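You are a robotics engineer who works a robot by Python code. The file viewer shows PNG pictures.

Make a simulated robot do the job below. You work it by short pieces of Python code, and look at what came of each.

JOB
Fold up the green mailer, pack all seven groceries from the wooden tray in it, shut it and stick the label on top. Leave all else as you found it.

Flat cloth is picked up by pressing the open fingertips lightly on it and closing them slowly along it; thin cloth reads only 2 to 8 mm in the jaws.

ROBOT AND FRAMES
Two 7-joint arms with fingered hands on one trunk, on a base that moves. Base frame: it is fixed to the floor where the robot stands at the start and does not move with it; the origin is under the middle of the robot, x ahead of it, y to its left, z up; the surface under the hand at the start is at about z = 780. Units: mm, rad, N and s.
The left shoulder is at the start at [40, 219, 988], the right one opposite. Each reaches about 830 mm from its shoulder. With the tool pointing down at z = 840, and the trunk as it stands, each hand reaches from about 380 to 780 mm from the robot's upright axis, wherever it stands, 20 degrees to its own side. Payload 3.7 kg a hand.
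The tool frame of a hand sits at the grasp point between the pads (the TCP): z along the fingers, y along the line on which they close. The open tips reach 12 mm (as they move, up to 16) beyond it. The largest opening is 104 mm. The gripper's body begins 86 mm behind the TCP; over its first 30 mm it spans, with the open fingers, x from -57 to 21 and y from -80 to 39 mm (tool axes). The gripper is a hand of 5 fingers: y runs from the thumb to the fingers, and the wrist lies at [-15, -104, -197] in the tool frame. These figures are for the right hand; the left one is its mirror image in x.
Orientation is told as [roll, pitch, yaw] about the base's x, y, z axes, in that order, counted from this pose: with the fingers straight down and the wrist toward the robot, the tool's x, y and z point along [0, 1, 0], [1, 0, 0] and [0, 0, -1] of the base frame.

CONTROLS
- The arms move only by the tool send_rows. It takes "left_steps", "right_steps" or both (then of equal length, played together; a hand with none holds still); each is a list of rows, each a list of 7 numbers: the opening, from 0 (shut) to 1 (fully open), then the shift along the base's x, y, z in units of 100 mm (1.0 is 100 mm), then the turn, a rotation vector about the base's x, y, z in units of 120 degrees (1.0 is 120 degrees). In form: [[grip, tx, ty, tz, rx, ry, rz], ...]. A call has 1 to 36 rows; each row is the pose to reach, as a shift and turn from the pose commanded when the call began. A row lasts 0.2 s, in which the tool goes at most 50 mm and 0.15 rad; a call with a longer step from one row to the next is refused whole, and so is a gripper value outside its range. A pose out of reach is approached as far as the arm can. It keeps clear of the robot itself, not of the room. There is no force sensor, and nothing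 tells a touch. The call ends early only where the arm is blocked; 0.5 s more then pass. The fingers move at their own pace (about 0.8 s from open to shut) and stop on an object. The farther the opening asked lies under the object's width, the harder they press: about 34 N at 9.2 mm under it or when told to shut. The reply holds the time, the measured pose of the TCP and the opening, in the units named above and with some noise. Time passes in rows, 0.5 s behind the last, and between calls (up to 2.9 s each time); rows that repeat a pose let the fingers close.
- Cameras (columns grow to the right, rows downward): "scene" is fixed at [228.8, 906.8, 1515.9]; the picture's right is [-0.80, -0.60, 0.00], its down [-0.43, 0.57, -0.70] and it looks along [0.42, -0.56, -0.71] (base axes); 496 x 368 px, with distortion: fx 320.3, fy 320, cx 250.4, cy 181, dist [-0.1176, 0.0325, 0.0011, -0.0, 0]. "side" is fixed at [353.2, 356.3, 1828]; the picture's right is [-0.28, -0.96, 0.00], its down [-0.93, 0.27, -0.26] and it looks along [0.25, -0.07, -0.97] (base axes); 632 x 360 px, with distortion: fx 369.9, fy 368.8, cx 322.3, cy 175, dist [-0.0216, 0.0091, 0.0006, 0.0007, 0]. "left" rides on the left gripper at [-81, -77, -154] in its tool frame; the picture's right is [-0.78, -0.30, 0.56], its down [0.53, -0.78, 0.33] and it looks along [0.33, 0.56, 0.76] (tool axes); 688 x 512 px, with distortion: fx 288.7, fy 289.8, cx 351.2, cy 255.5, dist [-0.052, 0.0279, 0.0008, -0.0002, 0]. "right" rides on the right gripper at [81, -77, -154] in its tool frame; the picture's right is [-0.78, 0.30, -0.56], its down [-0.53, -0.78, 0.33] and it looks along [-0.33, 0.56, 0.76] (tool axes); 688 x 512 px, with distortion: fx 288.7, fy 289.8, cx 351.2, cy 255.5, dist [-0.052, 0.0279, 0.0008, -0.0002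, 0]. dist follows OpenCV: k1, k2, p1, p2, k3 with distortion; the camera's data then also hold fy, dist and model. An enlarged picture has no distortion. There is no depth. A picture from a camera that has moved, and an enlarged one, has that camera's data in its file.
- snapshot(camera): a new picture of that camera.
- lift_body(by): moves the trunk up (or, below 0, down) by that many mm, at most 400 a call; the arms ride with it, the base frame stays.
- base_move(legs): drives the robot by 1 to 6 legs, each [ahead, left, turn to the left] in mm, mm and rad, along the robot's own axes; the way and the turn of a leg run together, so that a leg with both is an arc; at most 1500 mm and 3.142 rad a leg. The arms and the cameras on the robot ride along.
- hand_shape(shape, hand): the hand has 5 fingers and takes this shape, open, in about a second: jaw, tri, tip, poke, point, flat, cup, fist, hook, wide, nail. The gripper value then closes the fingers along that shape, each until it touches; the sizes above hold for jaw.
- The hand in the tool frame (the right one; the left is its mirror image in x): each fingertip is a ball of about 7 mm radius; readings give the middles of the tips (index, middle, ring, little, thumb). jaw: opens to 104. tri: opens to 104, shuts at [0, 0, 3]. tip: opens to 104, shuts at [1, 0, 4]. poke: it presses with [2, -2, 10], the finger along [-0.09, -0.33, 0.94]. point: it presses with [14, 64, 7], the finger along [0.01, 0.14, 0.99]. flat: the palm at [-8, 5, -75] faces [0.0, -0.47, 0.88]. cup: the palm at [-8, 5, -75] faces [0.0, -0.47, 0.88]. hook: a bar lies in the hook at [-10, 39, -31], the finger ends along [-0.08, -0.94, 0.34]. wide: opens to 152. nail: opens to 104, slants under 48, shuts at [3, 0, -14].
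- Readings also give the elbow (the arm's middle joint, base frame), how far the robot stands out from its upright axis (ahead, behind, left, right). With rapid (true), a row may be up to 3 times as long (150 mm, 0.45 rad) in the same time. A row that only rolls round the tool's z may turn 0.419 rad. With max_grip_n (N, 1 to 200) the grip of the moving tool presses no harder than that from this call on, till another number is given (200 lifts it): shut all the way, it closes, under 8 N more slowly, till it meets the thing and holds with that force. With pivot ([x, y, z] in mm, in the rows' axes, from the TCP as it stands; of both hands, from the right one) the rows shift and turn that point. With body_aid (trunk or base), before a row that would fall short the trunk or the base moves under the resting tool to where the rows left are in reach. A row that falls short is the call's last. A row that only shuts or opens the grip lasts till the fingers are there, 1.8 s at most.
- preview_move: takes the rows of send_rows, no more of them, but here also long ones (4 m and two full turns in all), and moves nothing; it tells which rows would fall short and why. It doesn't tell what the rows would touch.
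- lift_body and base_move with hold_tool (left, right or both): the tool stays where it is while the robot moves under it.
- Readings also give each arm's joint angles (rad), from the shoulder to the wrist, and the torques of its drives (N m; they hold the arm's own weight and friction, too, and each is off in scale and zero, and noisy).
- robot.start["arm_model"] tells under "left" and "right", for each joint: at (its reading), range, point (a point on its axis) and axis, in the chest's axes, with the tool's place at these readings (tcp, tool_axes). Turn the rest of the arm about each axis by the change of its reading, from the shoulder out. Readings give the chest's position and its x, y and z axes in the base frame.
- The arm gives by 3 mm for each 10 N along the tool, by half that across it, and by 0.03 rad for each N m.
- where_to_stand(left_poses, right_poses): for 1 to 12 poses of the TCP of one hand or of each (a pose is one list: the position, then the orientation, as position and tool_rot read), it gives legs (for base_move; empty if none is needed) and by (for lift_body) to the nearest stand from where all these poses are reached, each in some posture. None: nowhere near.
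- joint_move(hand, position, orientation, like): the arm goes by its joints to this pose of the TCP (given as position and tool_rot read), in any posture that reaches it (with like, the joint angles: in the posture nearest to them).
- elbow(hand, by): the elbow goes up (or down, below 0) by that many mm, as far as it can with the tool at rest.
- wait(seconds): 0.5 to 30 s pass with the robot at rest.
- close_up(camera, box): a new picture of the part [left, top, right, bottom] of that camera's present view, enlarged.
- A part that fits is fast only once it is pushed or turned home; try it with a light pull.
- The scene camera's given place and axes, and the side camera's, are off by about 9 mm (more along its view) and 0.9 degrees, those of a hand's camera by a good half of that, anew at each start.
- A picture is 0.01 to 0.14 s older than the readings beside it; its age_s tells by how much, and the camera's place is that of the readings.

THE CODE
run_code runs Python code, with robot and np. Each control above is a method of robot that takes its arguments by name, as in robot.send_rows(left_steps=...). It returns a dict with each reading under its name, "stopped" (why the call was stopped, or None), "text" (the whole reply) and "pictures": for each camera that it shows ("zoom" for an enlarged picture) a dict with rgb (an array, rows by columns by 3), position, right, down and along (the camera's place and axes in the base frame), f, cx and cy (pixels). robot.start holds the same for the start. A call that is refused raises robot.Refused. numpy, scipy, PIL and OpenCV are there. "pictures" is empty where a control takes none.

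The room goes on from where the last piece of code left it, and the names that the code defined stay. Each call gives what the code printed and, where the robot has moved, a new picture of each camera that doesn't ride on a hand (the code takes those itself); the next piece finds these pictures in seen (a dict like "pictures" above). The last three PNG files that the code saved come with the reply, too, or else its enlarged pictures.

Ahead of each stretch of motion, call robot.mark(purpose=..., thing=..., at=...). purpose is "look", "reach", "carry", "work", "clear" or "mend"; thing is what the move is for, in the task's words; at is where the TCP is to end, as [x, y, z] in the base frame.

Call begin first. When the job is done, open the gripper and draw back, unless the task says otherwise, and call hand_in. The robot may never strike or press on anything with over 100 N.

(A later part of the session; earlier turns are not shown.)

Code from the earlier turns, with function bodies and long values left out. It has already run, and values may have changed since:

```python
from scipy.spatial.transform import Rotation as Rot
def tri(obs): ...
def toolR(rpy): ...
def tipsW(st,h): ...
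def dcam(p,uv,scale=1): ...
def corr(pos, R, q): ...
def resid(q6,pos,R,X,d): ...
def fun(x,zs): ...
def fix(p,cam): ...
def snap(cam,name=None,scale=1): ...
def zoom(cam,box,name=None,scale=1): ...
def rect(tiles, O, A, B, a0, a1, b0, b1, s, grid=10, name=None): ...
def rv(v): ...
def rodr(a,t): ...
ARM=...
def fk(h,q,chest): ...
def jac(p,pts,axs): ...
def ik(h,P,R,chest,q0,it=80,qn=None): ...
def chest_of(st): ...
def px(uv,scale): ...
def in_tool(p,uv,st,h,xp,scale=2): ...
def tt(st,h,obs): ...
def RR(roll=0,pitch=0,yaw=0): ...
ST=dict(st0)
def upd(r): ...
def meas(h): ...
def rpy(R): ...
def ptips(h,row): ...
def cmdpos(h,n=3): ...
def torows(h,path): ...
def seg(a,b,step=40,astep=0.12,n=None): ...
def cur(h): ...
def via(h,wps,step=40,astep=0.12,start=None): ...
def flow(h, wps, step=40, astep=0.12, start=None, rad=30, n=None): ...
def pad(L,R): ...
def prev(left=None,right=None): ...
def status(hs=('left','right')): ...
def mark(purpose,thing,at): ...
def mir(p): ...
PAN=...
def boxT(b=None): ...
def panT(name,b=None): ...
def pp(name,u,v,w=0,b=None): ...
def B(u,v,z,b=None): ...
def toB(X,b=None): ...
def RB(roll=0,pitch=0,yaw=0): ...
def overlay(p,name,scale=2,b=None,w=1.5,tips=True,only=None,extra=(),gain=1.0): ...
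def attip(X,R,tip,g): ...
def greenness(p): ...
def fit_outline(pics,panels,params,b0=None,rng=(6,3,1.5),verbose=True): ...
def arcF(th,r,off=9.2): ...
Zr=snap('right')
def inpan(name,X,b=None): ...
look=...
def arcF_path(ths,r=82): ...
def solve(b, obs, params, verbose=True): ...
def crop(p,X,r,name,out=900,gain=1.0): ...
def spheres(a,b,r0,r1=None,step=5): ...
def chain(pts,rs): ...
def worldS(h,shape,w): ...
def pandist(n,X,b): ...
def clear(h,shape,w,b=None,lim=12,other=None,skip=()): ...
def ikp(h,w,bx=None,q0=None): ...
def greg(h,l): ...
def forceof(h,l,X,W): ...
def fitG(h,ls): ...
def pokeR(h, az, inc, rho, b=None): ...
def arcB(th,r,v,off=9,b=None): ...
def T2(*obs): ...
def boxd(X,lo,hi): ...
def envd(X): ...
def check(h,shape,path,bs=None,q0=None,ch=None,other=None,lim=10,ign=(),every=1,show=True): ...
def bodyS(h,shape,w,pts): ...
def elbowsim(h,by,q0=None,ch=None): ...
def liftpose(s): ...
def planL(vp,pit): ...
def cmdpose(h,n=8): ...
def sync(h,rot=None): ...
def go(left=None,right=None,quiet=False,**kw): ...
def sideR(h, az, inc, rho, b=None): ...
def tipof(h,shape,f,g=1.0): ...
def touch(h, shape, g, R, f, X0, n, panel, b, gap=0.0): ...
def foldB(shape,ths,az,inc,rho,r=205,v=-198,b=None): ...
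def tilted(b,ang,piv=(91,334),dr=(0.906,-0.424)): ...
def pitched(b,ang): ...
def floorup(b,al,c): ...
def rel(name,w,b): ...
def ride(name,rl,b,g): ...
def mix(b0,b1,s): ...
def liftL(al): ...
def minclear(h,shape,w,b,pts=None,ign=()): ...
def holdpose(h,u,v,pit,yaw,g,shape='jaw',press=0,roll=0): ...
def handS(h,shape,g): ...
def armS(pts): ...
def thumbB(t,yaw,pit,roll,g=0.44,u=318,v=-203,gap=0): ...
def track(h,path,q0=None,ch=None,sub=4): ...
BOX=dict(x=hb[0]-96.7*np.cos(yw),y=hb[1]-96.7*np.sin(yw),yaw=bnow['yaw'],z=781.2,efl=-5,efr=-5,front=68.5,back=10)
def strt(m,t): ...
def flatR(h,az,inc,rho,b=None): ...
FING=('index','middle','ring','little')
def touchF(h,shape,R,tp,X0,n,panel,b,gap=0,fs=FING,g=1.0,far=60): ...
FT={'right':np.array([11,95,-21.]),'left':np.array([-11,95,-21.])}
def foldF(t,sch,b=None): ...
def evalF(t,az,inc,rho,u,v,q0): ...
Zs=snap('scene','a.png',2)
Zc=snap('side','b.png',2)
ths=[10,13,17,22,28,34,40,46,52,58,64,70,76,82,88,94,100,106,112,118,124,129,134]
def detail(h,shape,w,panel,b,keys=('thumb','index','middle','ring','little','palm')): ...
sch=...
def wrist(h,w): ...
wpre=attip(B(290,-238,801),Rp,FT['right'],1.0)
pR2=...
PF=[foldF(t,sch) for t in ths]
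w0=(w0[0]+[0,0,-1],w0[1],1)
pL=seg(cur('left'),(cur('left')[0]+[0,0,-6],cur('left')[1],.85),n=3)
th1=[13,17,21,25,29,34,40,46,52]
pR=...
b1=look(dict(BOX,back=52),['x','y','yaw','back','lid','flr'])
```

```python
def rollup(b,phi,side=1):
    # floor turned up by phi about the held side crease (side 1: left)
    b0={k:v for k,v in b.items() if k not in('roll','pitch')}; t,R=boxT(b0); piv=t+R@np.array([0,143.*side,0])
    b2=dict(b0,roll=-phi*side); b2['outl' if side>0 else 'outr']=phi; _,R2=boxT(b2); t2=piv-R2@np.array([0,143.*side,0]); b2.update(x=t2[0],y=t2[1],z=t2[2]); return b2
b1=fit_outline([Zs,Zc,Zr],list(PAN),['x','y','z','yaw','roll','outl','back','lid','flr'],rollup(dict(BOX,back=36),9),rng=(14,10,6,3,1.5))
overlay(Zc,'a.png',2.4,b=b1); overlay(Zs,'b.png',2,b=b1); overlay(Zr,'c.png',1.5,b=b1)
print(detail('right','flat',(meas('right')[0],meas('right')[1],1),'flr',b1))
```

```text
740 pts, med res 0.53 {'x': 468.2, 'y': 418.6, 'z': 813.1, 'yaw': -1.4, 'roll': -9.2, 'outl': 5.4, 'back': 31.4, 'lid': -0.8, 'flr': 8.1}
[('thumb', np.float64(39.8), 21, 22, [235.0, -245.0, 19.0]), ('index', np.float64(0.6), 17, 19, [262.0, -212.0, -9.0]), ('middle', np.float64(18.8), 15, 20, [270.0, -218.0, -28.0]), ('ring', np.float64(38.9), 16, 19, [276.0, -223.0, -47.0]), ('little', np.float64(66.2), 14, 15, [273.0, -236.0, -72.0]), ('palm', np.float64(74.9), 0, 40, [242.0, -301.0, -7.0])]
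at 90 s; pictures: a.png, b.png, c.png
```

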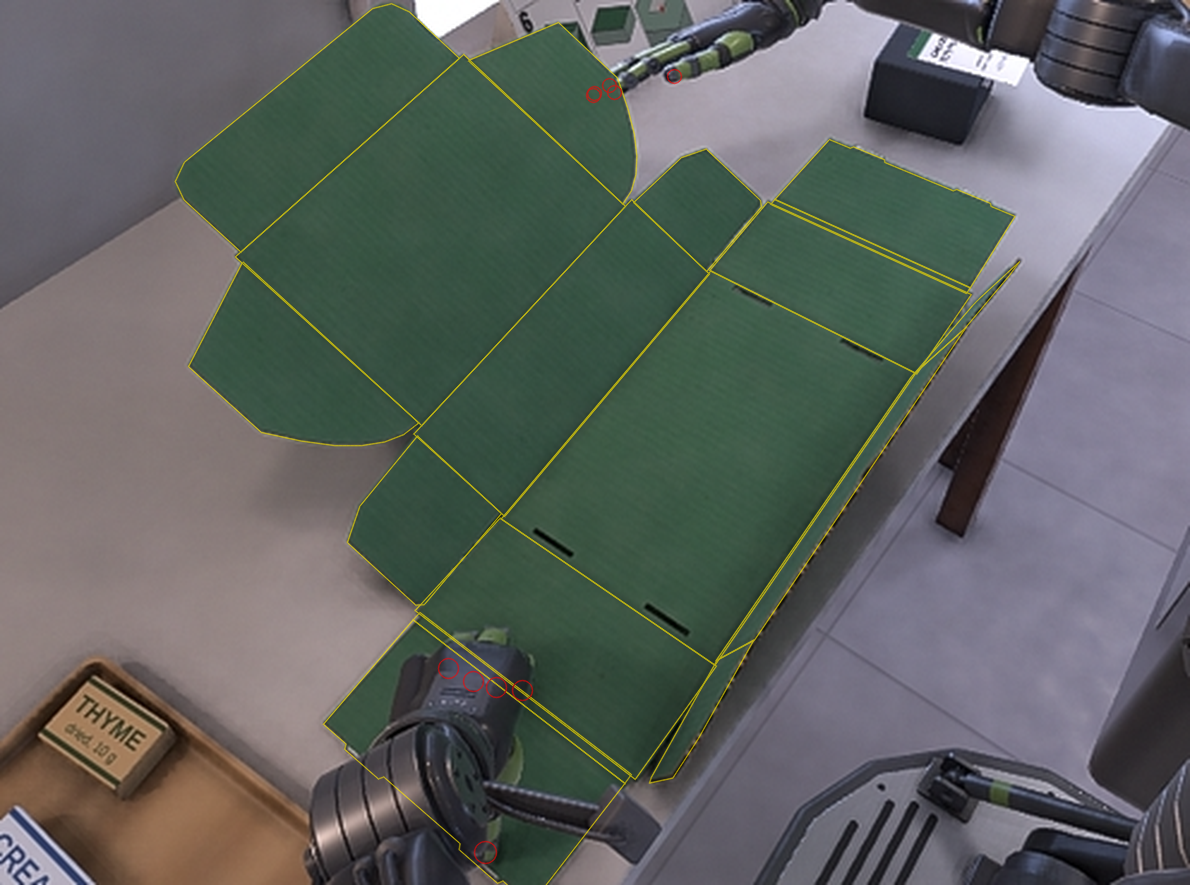

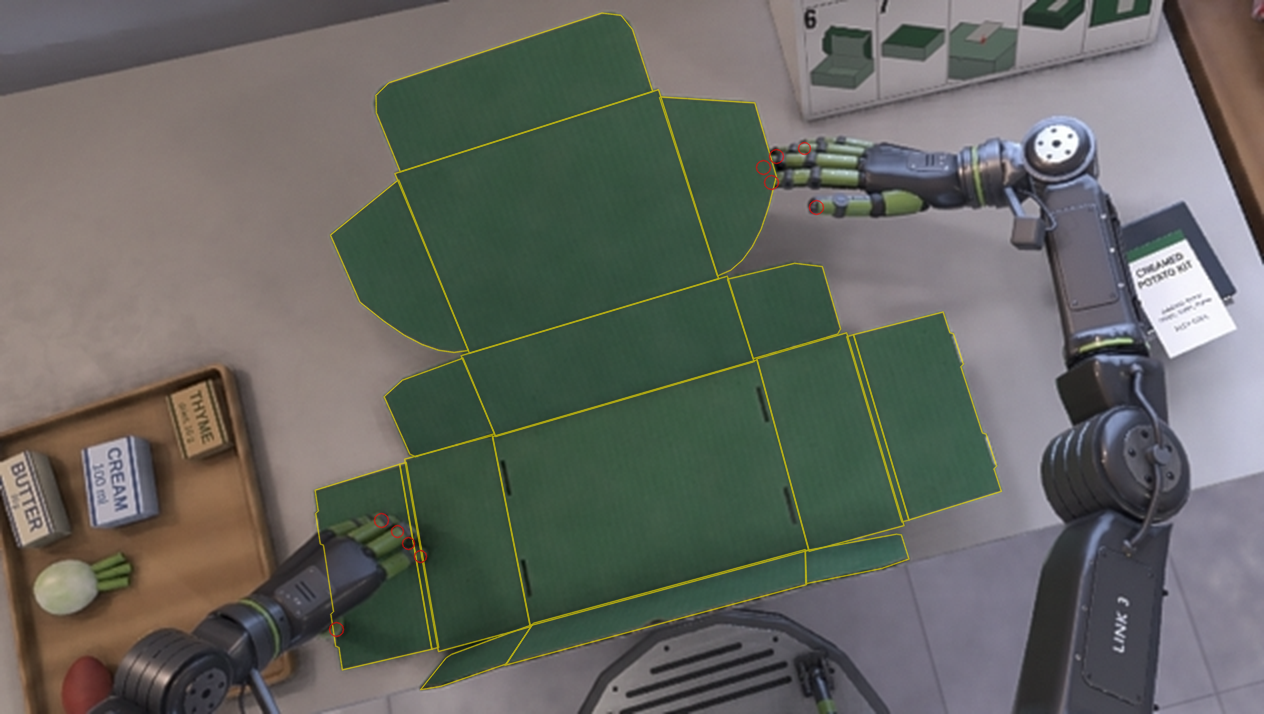

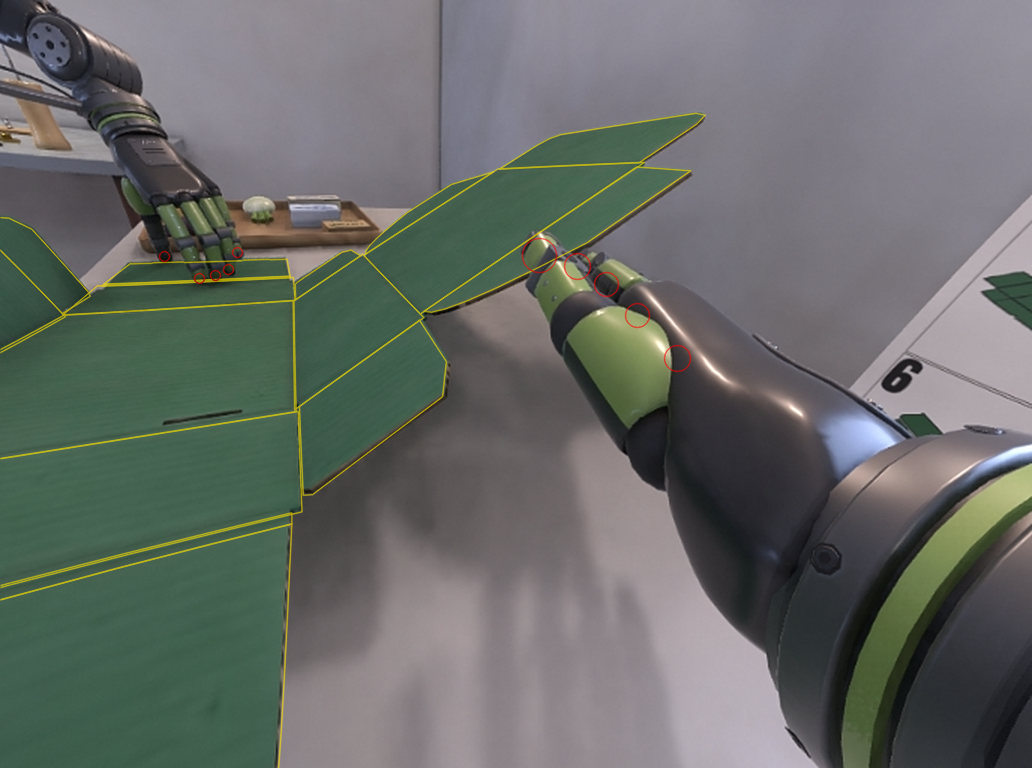

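```python
def rolled(phi,back,flr=8,lid=0,share=0.41,b=None):
    b=dict(b or BOX,back=back,flr=flr,lid=lid); t,R=boxT(b); ref=pp('inl',0,243,0,b)
    b2=dict(b,roll=-phi,outl=phi*(1-share),spl=phi*share); d=ref-pp('inl',0,243,0,b2); b2.update(x=b2['x']+d[0],y=b2['y']+d[1],z=b2['z']+d[2]); return b2
def onflap(bb,az,inc,rho,u,v,gap=0):
    return touchF('right','flat',flatR('right',az,inc,rho),FT['right'],pp('flr',u,v,0,bb),-panT('flr',bb)[1][:,2],'flr',bb,gap=gap)
print(rolled(9.2,31.4)); print(b1)
S_=[(9.3,32,70,15,-55,272,-194),(9.6,33,71,16,-54,282,-180),(10,35,72,17,-53,290,-168),(10.5,39,74,17,-52,290,-162),(11,44,77,17,-52,288,-160),(11.5,49,79,17,-52,286,-158)]
bs=[rolled(s[0],s[1]) for s in S_]; pR=[onflap(bb,*s[2:]) for bb,s in zip(bs,S_)]
for w,bb in zip(pR,bs): print((w[0]-cur('right')[0]).round(),detail('right','flat',w,'flr',bb,('thumb','index','middle')))
check('right','flat',pR,bs);
```

```text
{'x': np.float64(467.76053649567774), 'y': np.float64(418.5409484281977), 'yaw': -1.2560287058669548, 'z': np.float64(810.1811333889258), 'efl': -5, 'efr': -5, 'front': 71, 'back': 31.4, 'flr': 8, 'lid': 0, 'roll': -9.2, 'outl': 5.428, 'spl': 3.7719999999999994}
{'x': 468.2133095328055, 'y': 418.6080468684449, 'yaw': -1.4462889962577705, 'z': 813.1326944108066, 'efl': -5, 'efr': -5, 'front': 71, 'back': 31.443846501778538, 'roll': -9.209208069396679, 'outl': 5.415879094197462, 'lid': -0.7839556525980584, 'flr': 8.122731897076571}
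[ 3. 20.  0.] [('thumb', np.float64(25.6), 21, 22, [243.0, -230.0, 20.0]), ('index', np.float64(-0.2), 13, 19, [266.0, -215.0, -9.0]), ('middle', np.float64(18.3), 13, 20, [273.0, -218.0, -28.0])]
[12. 33.  6.] [('thumb', np.float64(11.7), 21, 22, [255.0, -217.0, 18.0]), ('index', np.float64(-0.3), 10, 19, [272.0, -216.0, -10.0]), ('middle', np.float64(18.8), 9, 20, [279.0, -220.0, -28.0])]
[17. 45. 15.] [('thumb', np.float64(7.1), 19, 22, [260.0, -214.0, 16.0]), ('index', np.float64(-0.3), 7, 19, [279.0, -215.0, -10.0]), ('middle', np.float64(18.9), 7, 20, [286.0, -218.0, -29.0])]
[11. 53. 28.] [('thumb', np.float64(6.8), 18, 22, [261.0, -214.0, 16.0]), ('index', np.float64(-0.4), 6, 19, [280.0, -215.0, -10.0]), ('middle', np.float64(19.1), 5, 20, [284.0, -222.0, -29.0])]
[ 2. 56. 43.] [('thumb', np.float64(7.8), 18, 22, [264.0, -215.0, 17.0]), ('index', np.float64(-0.5), 5, 19, [280.0, -219.0, -9.0]), ('middle', np.float64(19.2), 5, 20, [284.0, -220.0, -29.0])]
[-9. 60. 56.] [('thumb', np.float64(8.0), 18, 22, [266.0, -215.0, 18.0]), ('index', np.float64(-0.1), 5, 19, [280.0, -217.0, -10.0]), ('middle', np.float64(20.1), 5, 20, [283.0, -217.0, -30.0])]
right 6 rows; maxerr 0.0 margin [1.71 1.04 1.43 0.62 0.43 0.6  2.04] elbow z min 1011 end q [ 1.26  0.69 -1.13  0.8   2.4  -1.41 -0.81] 
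    [((-0.5, 4), ('index', 'flr')), ((6.8, 3), ('thumb', 'flr'))]
at 90 s; pictures: none, as the robot has not moved
```

```python
S_=[(9.3,32,8,70,14,-53,272,-194),(9.6,33,7,71,12,-49,283,-180),(10,36,6,73,10,-45,294,-167),(10,40,5,75,8,-42,297,-160),(10,45,4,78,7,-41,295,-157),(10,50,4,80,6,-41,292,-155)]
bs=[rolled(s[0],s[1],s[2]) for s in S_]; pR=[onflap(bb,*s[3:]) for bb,s in zip(bs,S_)]
for w,bb in zip(pR,bs): print((w[0]-cur('right')[0]).round(),detail('right','flat',w,'flr',bb,('thumb','index','middle')))
print([round(Rot.from_matrix(a[1]@b[1].T).magnitude(),2) for a,b in zip([cur('right')]+pR[:-1],pR)])
check('right','flat',pR,bs,lim=20);
```

```text
[ 1. 22.  1.] [('thumb', np.float64(26.0), 21, 22, [243.0, -231.0, 21.0]), ('index', np.float64(-0.4), 13, 19, [265.0, -215.0, -8.0]), ('middle', np.float64(18.3), 13, 20, [272.0, -218.0, -28.0])]
[ 9. 40.  5.] [('thumb', np.float64(12.3), 21, 22, [256.0, -217.0, 19.0]), ('index', np.float64(-0.1), 10, 19, [272.0, -216.0, -10.0]), ('middle', np.float64(19.5), 9, 20, [277.0, -219.0, -29.0])]
[12. 58. 19.] [('thumb', np.float64(8.7), 19, 22, [264.0, -214.0, 18.0]), ('index', np.float64(-0.4), 7, 19, [280.0, -213.0, -10.0]), ('middle', np.float64(19.3), 6, 20, [283.0, -220.0, -29.0])]
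[ 7. 68. 30.] [('thumb', np.float64(8.0), 17, 22, [265.0, -217.0, 18.0]), ('index', np.float64(-0.2), 5, 19, [281.0, -217.0, -10.0]), ('middle', np.float64(20.0), 5, 20, [283.0, -218.0, -30.0])]
[-4. 71. 41.] [('thumb', np.float64(8.8), 17, 22, [268.0, -216.0, 19.0]), ('index', np.float64(-0.3), 5, 19, [281.0, -215.0, -10.0]), ('middle', np.float64(20.0), 4, 20, [280.0, -220.0, -30.0])]
[-17.  74.  50.] [('thumb', np.float64(9.5), 17, 22, [268.0, -215.0, 20.0]), ('index', np.float64(-0.2), 5, 19, [279.0, -213.0, -10.0]), ('middle', np.float64(19.9), 4, 20, [277.0, -217.0, -30.0])]
[0.09, 0.08, 0.08, 0.07, 0.06, 0.04]
right 6 rows; maxerr 0.0 margin [1.79 0.99 1.49 0.53 0.31 0.53 2.07] elbow z min 1007 end q [ 1.16  0.63 -1.06  0.68  2.55 -1.47 -0.77] 
    [((-0.4, 2), ('index', 'flr')), ((8.0, 3), ('thumb', 'flr')), ((18.3, 0), ('middle', 'flr')), ((18.4, 5), ('index', 'lid'))]
at 90 s; pictures: none, as the robot has not moved
```

```python
S_=[(9.3,32,8,70,14,-53,272,-194),(9.6,33,7,72,11,-49,281,-180),(10,36,6,75,8,-45,290,-167),(10,40,5,79,5,-42,291,-160),(10,45,4,83,3,-41,289,-157),(10,50,4,87,2,-41,286,-155)]
bs=[rolled(s[0],s[1],s[2]) for s in S_]; pR=[onflap(bb,*s[3:]) for bb,s in zip(bs,S_)]
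for w,bb in zip(pR,bs): print((w[0]-cur('right')[0]).round(),detail('right','flat',w,'flr',bb,('thumb','index')),wrist('right',w).round())
print([round(Rot.from_matrix(a[1]@b[1].T).magnitude(),2) for a,b in zip([cur('right')]+pR[:-1],pR)])
check('right','flat',pR,bs,lim=20);
```

```text
[ 1. 22.  1.] [('thumb', np.float64(26.0), 21, 22, [243.0, -231.0, 21.0]), ('index', np.float64(-0.4), 13, 19, [265.0, -215.0, -8.0])] [623. -14. 966.]
[ 8. 40.  4.] [('thumb', np.float64(13.1), 21, 22, [254.0, -218.0, 19.0]), ('index', np.float64(-0.0), 10, 19, [270.0, -216.0, -10.0])] [638.  -3. 955.]
[10. 57. 16.] [('thumb', np.float64(8.9), 19, 22, [260.0, -216.0, 18.0]), ('index', np.float64(-0.1), 7, 19, [276.0, -214.0, -10.0])] [652.   9. 953.]
[ 3. 66. 27.] [('thumb', np.float64(8.7), 18, 22, [262.0, -216.0, 18.0]), ('index', np.float64(-0.3), 8, 19, [280.0, -202.0, -10.0])] [661.  15. 950.]
[-7. 70. 37.] [('thumb', np.float64(8.4), 18, 22, [264.0, -215.0, 18.0]), ('index', np.float64(-0.5), 18, 19, [289.0, -157.0, -8.0])] [666.  18. 952.]
[-18.  70.  45.] [('thumb', np.float64(6.3), 18, 22, [265.0, -215.0, 16.0]), ('index', np.float64(-0.5), 18, 19, [286.0, -155.0, -8.0])] [671.  20. 956.]
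[0.09, 0.09, 0.1, 0.1, 0.08, 0.07]
right 6 rows; maxerr 5.8 margin [1.69 0.78 1.49 0.07 0.31 0.23 2.03] elbow z min 1006 end q [ 1.25  0.44 -1.08  0.26  2.55 -1.77 -0.94] 
    [((-0.5, 5), ('index', 'flr')), ((6.3, 5), ('thumb', 'flr')), ((16.9, 5), ('index', 'lid')), ((18.3, 0), ('middle', 'flr'))]
at 90 s; pictures: none, as the robot has not moved
```

```python
S_=[(9.3,32,8,70,14,-53,272,-194),(9.6,33,7,72,11,-49,281,-180),(10,36,6,74,8,-45,290,-167),(10,40,6,76,5,-42,292,-160),(10,45,5,78,3,-40,290,-157),(10,50,5,80,2,-39,287,-155)]
bs=[rolled(s[0],s[1],s[2]) for s in S_]; pR=[onflap(bb,*s[3:]) for bb,s in zip(bs,S_)]
tr=check('right','flat',pR,bs,lim=20)
if max(t[1] for t in tr)<1 and min(t[0][3] for t in tr)>0.25:
    go(right=pR)
    b1=look(bs[-1],['x','y','z','yaw','roll','outl','back','lid','flr'],rng=(18,14,10,6,3,1.5)); overlay(Zr,'c.png',1.5,b=b1)
    print(detail('right','flat',(meas('right')[0],meas('right')[1],1),'flr',b1,('thumb','index')))
```

```text
right 6 rows; maxerr 0.0 margin [1.8  0.97 1.49 0.48 0.26 0.53 2.06] elbow z min 998 end q [ 1.11  0.64 -1.02  0.71  2.6  -1.47 -0.78] 
    [((-0.4, 0), ('index', 'flr')), ((8.7, 3), ('thumb', 'flr')), ((17.2, 5), ('index', 'lid')), ((18.3, 0), ('middle', 'flr'))]
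right meas [622.1 245.4 920.8] meas-cmd [-0.5  1.6  0.6] rot err [-0.005  0.004 -0.001] w 0.0 q [ 1.07  0.61 -0.86  0.71  2.46 -1.5  -0.72] elbow [349.4, 52.4, 988.9]
731 pts, med res 0.67 {'x': 466.3, 'y': 422.4, 'z': 836.9, 'yaw': -1.7, 'roll': -15.0, 'outl': 6.6, 'back': 38.9, 'lid': 1.6, 'flr': 6.1}
[('thumb', np.float64(11.0), 21, 22, [241.0, -207.0, 18.0]), ('index', np.float64(-2.6), 18, 19, [263.0, -161.0, -6.0])]
at 91 s; pictures: scene, side, a.png, b.png, c.png
```

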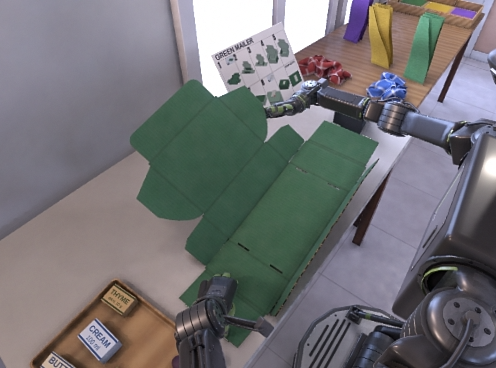

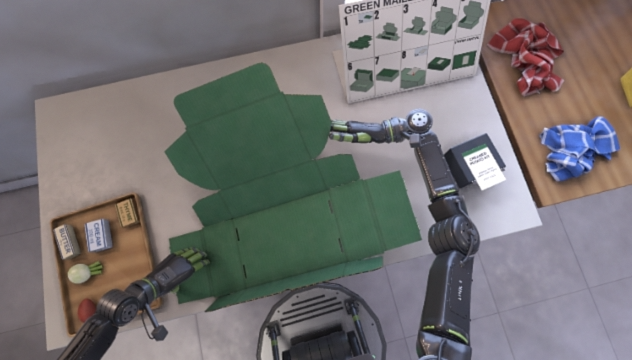

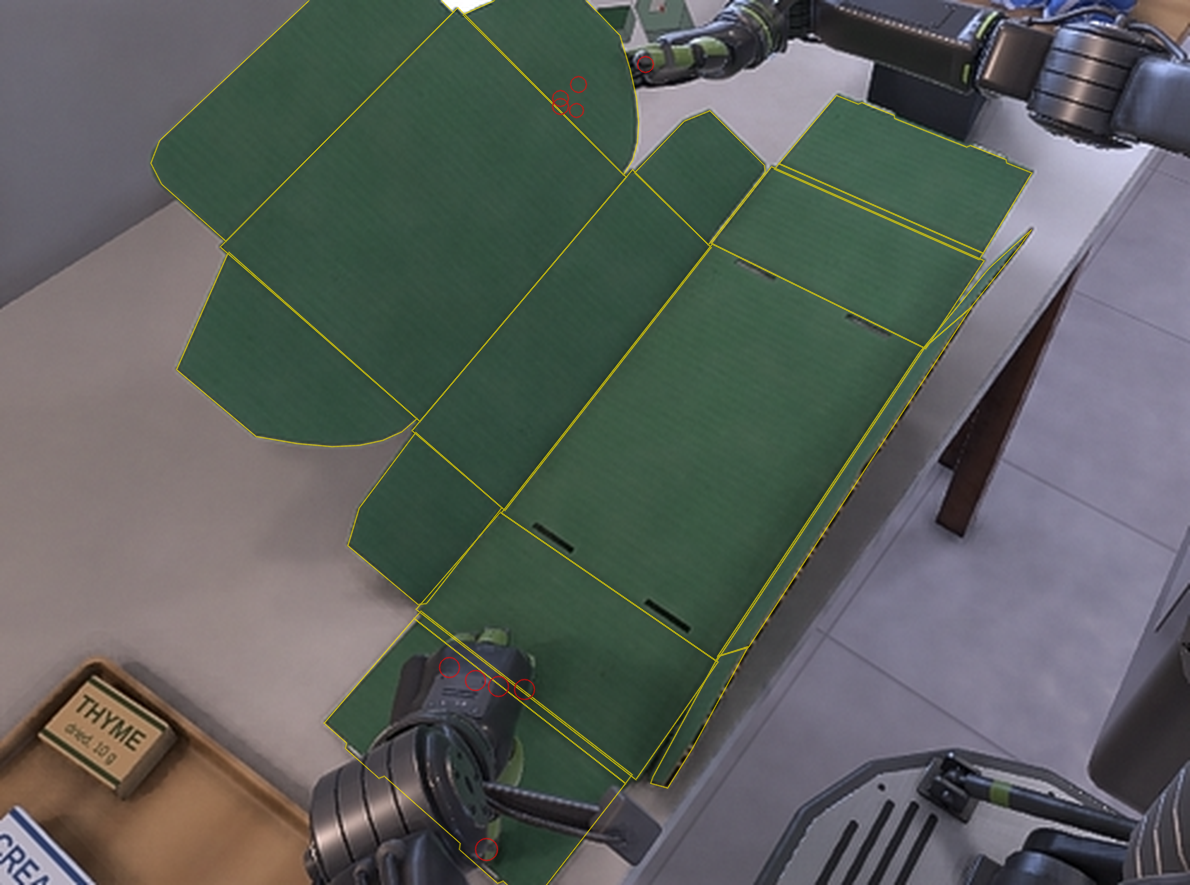

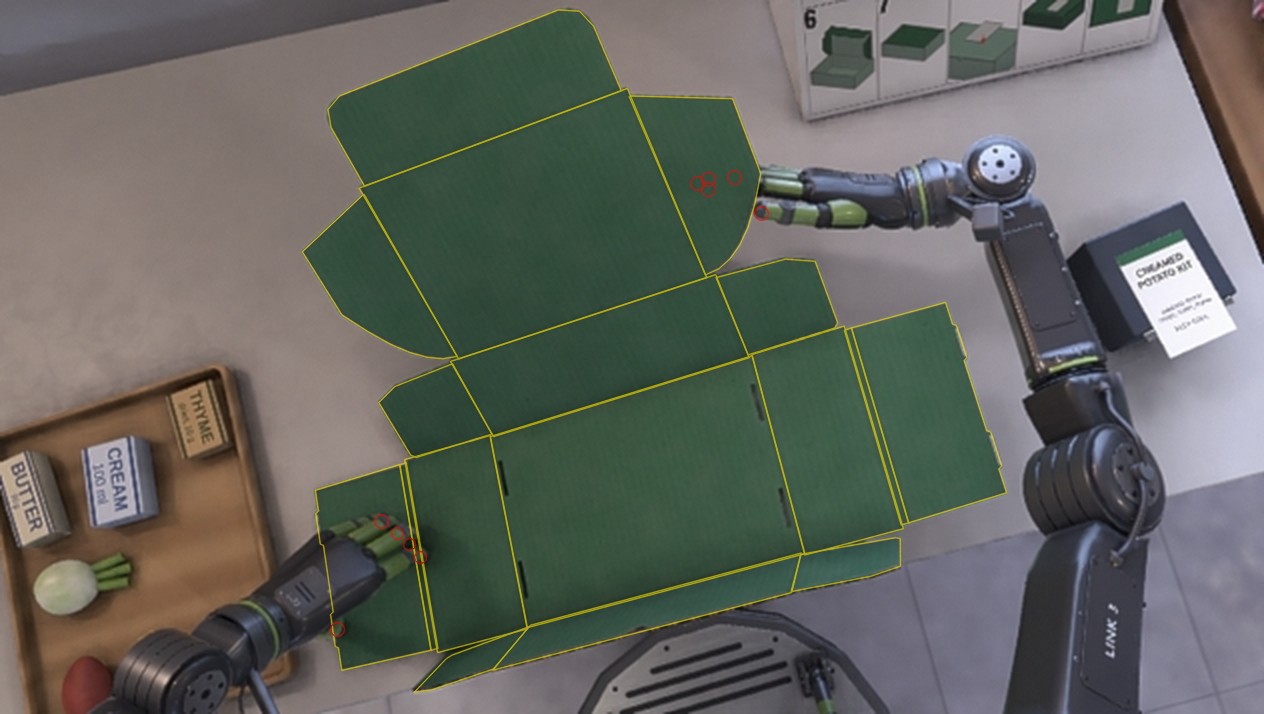

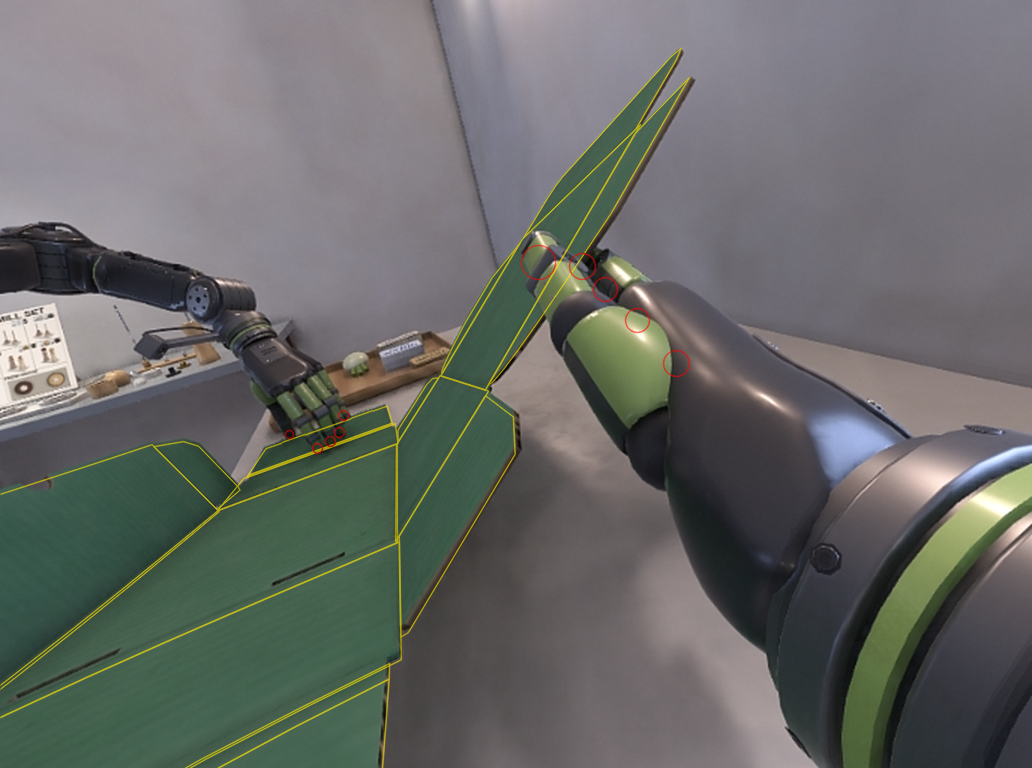

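```python
wR=(meas('right')[0],meas('right')[1],1)
for phi in (15,11,7,3,0):
    for t in np.arange(30,80,0.5):
        bb=rolled(phi,t,6); S=worldS('right','flat',wR)['index']
        L=np.array([inpan('flr',x,bb) for x in S[:,:3]]); m=(L[:,1]>-216)
        if (L[m,2]+S[m,3]+1.5).max()<=0.5: break
    print(phi,t,detail('right','flat',wR,'flr',bb,('thumb','index','middle')),inpan('flr',S[-1,:3],bb).round())
for g,pit,yaw,u,v in ((.85,-4,-80,-45,150),(.85,-4,-65,-40,150),(.85,-4,-50,-35,145),(0.3,-20,-75,-50,95),(0,-30,-75,-50,105),(0,-30,-60,-50,105),(0,30,-75,-50,105)):
    w=holdpose('left',u,v,pit,yaw,g); pth=flow('left',[w]); tr=track('left',pth); q=tr[-1][0]; rg=ARM['left']['rg']
    print(g,pit,yaw,u,v,'wrist',toB(wrist('left',w)).round(),'margin',np.minimum(q-rg[:,0],rg[:,1]-q).min().round(2),[ (t,minclear('left','jaw',w,dict(BOX,back=t),tr[-1][2],[(f,p) for f in list(FING)+['thumb'] for p in('floor','outl','table','spl')])) for t in (115,125,134)])
```

```text
15 43.0 [('thumb', np.float64(10.1), 21, 22, [246.0, -210.0, 17.0]), ('index', np.float64(-0.1), 18, 19, [266.0, -164.0, -8.0]), ('middle', np.float64(19.3), 19, 20, [268.0, -152.0, -28.0])] [ 266. -164.   -8.]
11 49.0 [('thumb', np.float64(8.6), 18, 22, [259.0, -213.0, 18.0]), ('index', np.float64(1.0), 14, 19, [278.0, -172.0, -10.0]), ('middle', np.float64(21.0), 15, 20, [277.0, -162.0, -30.0])] [ 283. -155.  -10.]
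7 54.5 [('thumb', np.float64(6.4), 13, 22, [271.0, -219.0, 17.0]), ('index', np.float64(1.0), 3, 19, [285.0, -213.0, -11.0]), ('middle', np.float64(21.0), 2, 20, [281.0, -216.0, -31.0])] [ 300. -145.  -13.]
3 59.0 [('thumb', np.float64(6.0), 10, 22, [288.0, -220.0, 18.0]), ('index', np.float64(-0.5), 0, 19, [305.0, -218.0, -10.0]), ('middle', np.float64(19.2), 0, 20, [301.0, -216.0, -30.0])] [ 318. -133.  -16.]
0 62.5 [('thumb', np.float64(0.9), 6, 22, [300.0, -223.0, 13.0]), ('index', np.float64(1.3), 0, 19, [323.0, -208.0, -12.0]), ('middle', np.float64(21.1), 0, 20, [318.0, -207.0, -32.0])] [ 331. -122.  -21.]
0.85 -4 -80 -45 150 wrist [-51. 268. 985.] margin 0.41 [(115, (19.5, 'wrist', 'fll')), (125, (-8.7, 'wrist', 'fll')), (134, (-25.9, 'wrist', 'fll'))]
0.85 -4 -65 -40 150 wrist [-76. 263. 985.] margin 0.32 [(115, (22.6, 'palm', 'fll')), (125, (-0.8, 'palm', 'fll')), (134, (-27.3, 'wrist', 'fll'))]
0.85 -4 -50 -35 145 wrist [-99. 245. 985.] margin 0.23 [(115, (20.2, 'palm', 'fll')), (125, (-3.0, 'palm', 'fll')), (134, (-26.9, 'wrist', 'fll'))]
0.3 -20 -75 -50 95 wrist [-78. 258. 950.] margin 0.37 [(115, (33.2, 'thumb', 'front')), (125, (9.4, 'palm', 'lid')), (134, (-18.7, 'wrist', 'fll'))]
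0 -30 -75 -50 105 wrist [-84. 291. 916.] margin 0.43 [(115, (35.2, 'wrist', 'efl')), (125, (16.5, 'palm', 'fll')), (134, (-7.0, 'palm', 'fll'))]
0 -30 -60 -50 105 wrist [-131.  276.  916.] margin 0.28 [(115, (8.0, 'wrist', 'efl')), (125, (8.0, 'wrist', 'efl')), (134, (0.2, 'palm', 'fll'))]
0 30 -75 -50 105 wrist [ -33.  101. 1019.] margin 0.53 [(115, (-34.3, 'wrist', 'lid')), (125, (-35.0, 'wrist', 'lid')), (134, (-24.0, 'palm', 'lid'))]
at 91 s; pictures: none, as the robot has not moved
```

```python
def onflapB(t,az,inc,rho,u,v,phi=0,flr=5,lid=0): 
    bb=rolled(phi,t,flr,lid); return onflap(bb,az,inc,rho,u,v),bb
wR2,bb2=onflapB(60,80,8,-42,312,-160)
print((wR2[0]-cur('right')[0]).round(),detail('right','flat',wR2,'flr',bb2,('thumb','index','middle')))
wL2=holdpose('left',-48,148,-4,-76,.85,press=12)
c=cur('left'); pL=flow('left',[(c[0]+[0,-8,6],c[1],.85),wL2],step=18,rad=10); n=len(pL)
pR=seg(cur('right'),wR2,n=n)
print(n); 
check('left','jaw',pL,BOX,ign=('inl','spl','outl','table','floor')); check('right','flat',[wR2],[bb2],lim=15)
for i,w in enumerate(pL): print(i,toB(worldS('left','jaw',w)['middle'][-1,:3]).round(),toB(worldS('left','jaw',w)['thumb'][-1,:3]).round())
```

```text
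[ -5. -42. -16.] [('thumb', np.float64(10.6), 21, 22, [313.0, -201.0, 20.0]), ('index', np.float64(-0.4), 5, 19, [311.0, -219.0, -9.0]), ('middle', np.float64(19.5), 5, 20, [307.0, -220.0, -29.0])]
9
left 9 rows; maxerr 0.0 margin [1.47 1.21 0.58 0.39 1.07 1.49 2.33] elbow z min 1088 end q [ 1.5   1.04 -1.98  2.13  1.55 -0.5  -0.39] 
    []
right 1 rows; maxerr 0.0 margin [1.86 1.05 1.67 0.59 0.47 0.43 2.2 ] elbow z min 999 end q [ 1.11  0.65 -0.9   0.63  2.4  -1.58 -0.8 ] 
    [((-0.4, 0), ('index', 'flr')), ((10.6, 0), ('thumb', 'flr'))]
0 [  8. 233. 782.] [-52. 317. 777.]
1 [  4. 215. 784.] [-53. 301. 778.]
2 [ -0. 197. 784.] [-54. 285. 778.]
3 [ -5. 179. 784.] [-55. 269. 778.]
4 [ -9. 161. 784.] [-57. 253. 778.]
5 [-14. 144. 784.] [-58. 237. 778.]
6 [-18. 126. 784.] [-59. 220. 778.]
7 [-23. 108. 784.] [-60. 204. 778.]
8 [-25. 101. 784.] [-60. 198. 778.]
at 91 s; pictures: none, as the robot has not moved
```

```python
wL2=holdpose('left',-48,141,1.5,-76,.85,press=13)
c=cur('left'); wm=holdpose('left',-32,255,-2,-64,.85,press=11)
pL=flow('left',[wm,wL2],step=19,rad=10); n=len(pL)
pR=[cur('right')]+seg(cur('right'),wR2,n=n-1)
mark('mend','green mailer: press its tilted floor flat',wL2[0])
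go(pL,pR)
b1=look(dict(bb2),['x','y','z','yaw','roll','outl','back','lid','flr'],rng=(18,14,10,6,3,1.5)); overlay(Zr,'c.png',1.5,b=b1)
print(detail('right','flat',(meas('right')[0],meas('right')[1],1),'flr',b1,('thumb','index')))
```

```text
left meas [428.6 560.8 797.6] meas-cmd [ 5.8  2.3 15.6] rot err [-0.055 -0.027  0.018] w 86.2 q [ 1.58  0.99 -2.02  2.15  1.45 -0.53 -0.22] elbow [295.5, 917.2, 1102.1]
right meas [619.1 203.7 902.3] meas-cmd [ 1.   1.6 -1.5] rot err [ 0.008  0.009 -0.006] w 0.0 q [ 1.1   0.64 -0.87  0.6   2.38 -1.59 -0.81] elbow [348.9, 48.3, 1002.8]
311 pts, med res 0.99 {'x': 462.7, 'y': 421.1, 'z': 793.0, 'yaw': 2.2, 'roll': -7.7, 'outl': 15.1, 'back': 58.5, 'lid': -3.5, 'flr': 35.3}
[('thumb', np.float64(38.5), 21, 22, [271.0, -228.0, -46.0]), ('index', np.float64(49.1), 18, 19, [279.0, -173.0, -58.0])]
at 94 s; pictures: scene, side, a.png, b.png, c.png
```

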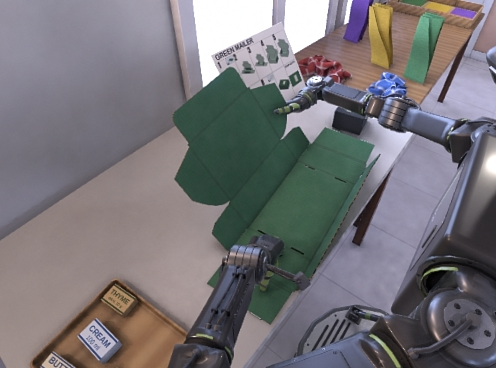

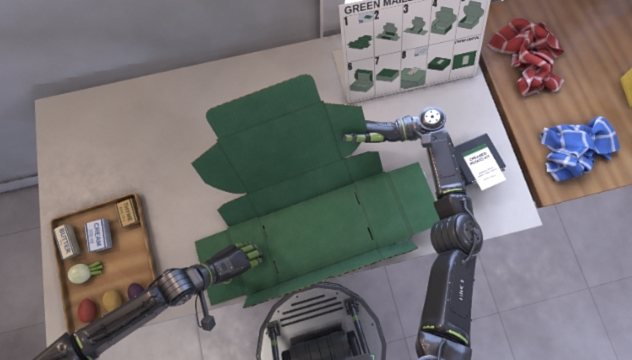

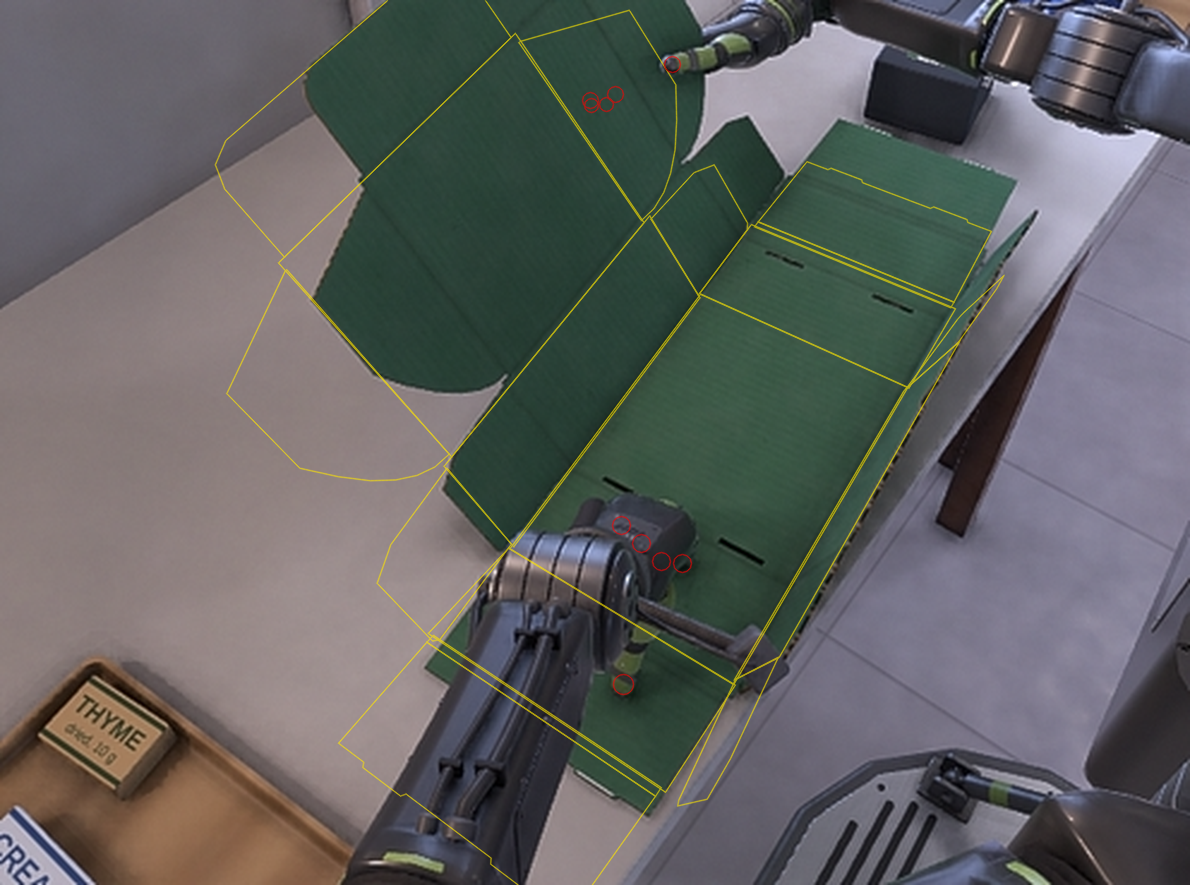

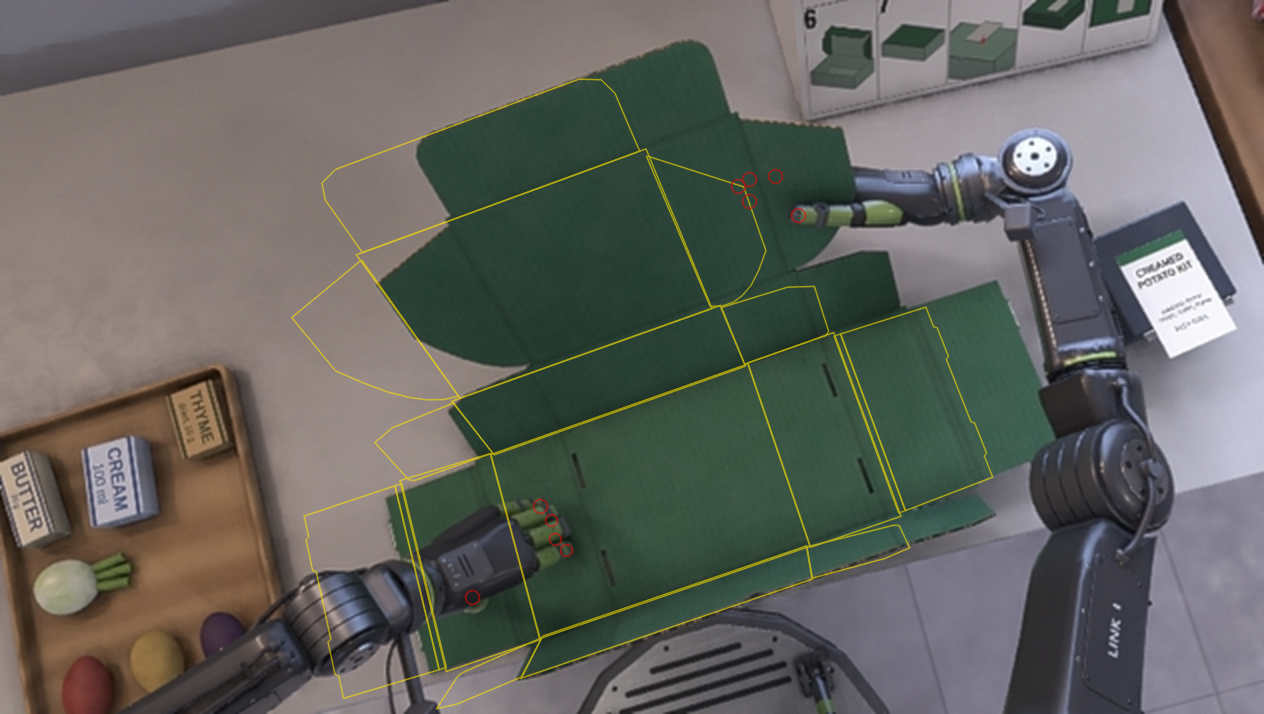

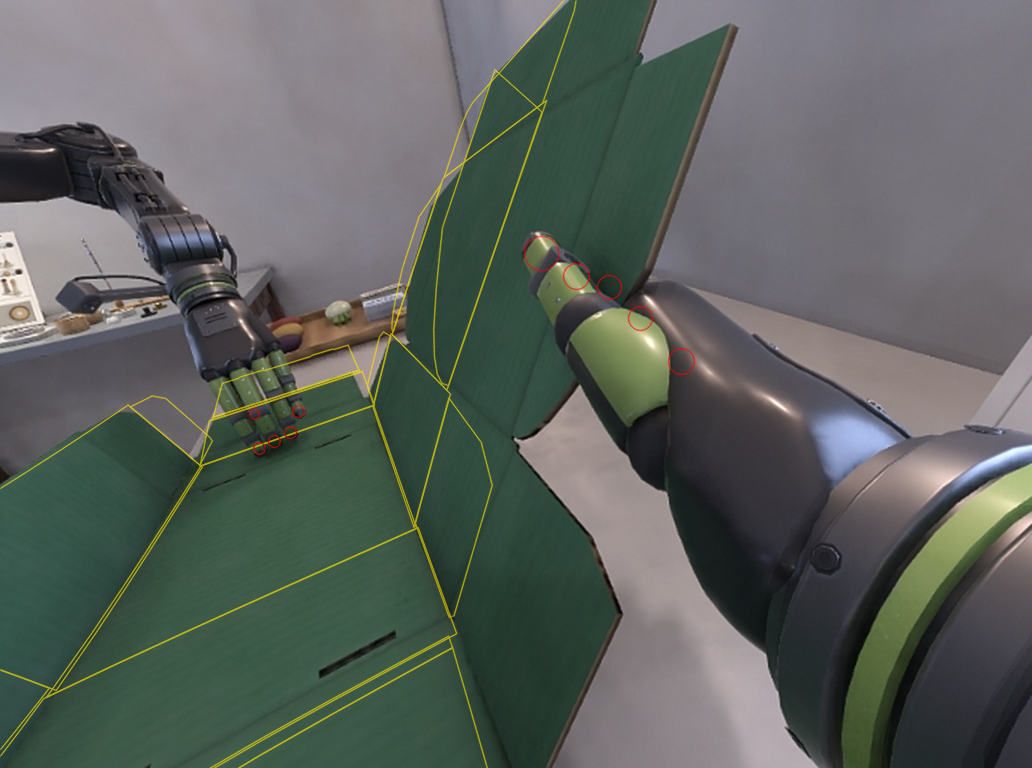

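```python
b0=dict(BOX,x=464,y=338,z=795,yaw=2,roll=-6,outl=6,back=57,flr=2,lid=0)
b1=fit_outline([Zs,Zc,Zr],list(PAN),['x','y','z','yaw','roll','outl','back','lid','flr'],b0,rng=(18,14,10,6,3,1.5))
overlay(Zc,'a.png',2.4,b=b1); overlay(Zs,'b.png',2,b=b1); overlay(Zr,'c.png',1.5,b=b1)
print(detail('right','flat',(meas('right')[0],meas('right')[1],1),'flr',b1))
print([inpan('floor',x,b1).round().tolist() for x in tipsW(ST,'left')],tipsW(ST,'left')[:,2])
print(pp('inr',90,-337,0,b1),pp('inr',-90,-337,0,b1),pp('outl',0,143,0,b1),pp('outl',0,236,0,b1))
```

```text
680 pts, med res 0.7 {'x': 465.7, 'y': 341.5, 'z': 803.1, 'yaw': 3.1, 'roll': -5.9, 'outl': 3.2, 'back': 52.0, 'lid': 4.9, 'flr': 16.1}
[('thumb', np.float64(5.0), 7, 22, [243.0, -212.0, 14.0]), ('index', np.float64(-1.8), 8, 19, [274.0, -157.0, -8.0]), ('middle', np.float64(18.0), 9, 20, [270.0, -150.0, -28.0]), ('ring', np.float64(37.1), 0, 19, [257.0, -196.0, -48.0]), ('little', np.float64(53.5), 0, 15, [246.0, -197.0, -64.0]), ('palm', np.float64(-3.7), 0, 40, [263.0, -211.0, -14.0])]
[[-21.0, 170.0, 10.0], [-7.0, 177.0, 10.0], [11.0, 175.0, 14.0], [26.0, 177.0, 32.0], [-34.0, 272.0, 18.0]] [795.43208656 795.00912077 799.44642944 817.13247201 792.84616249]
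[573.73745781  11.6217925  837.58825544] [394.00342841   1.84024483 837.58825544] [457.9235148  483.50076226 788.42151364] [452.87507681 576.26482501 784.13876498]
at 94 s; pictures: a.png, b.png, c.png
```

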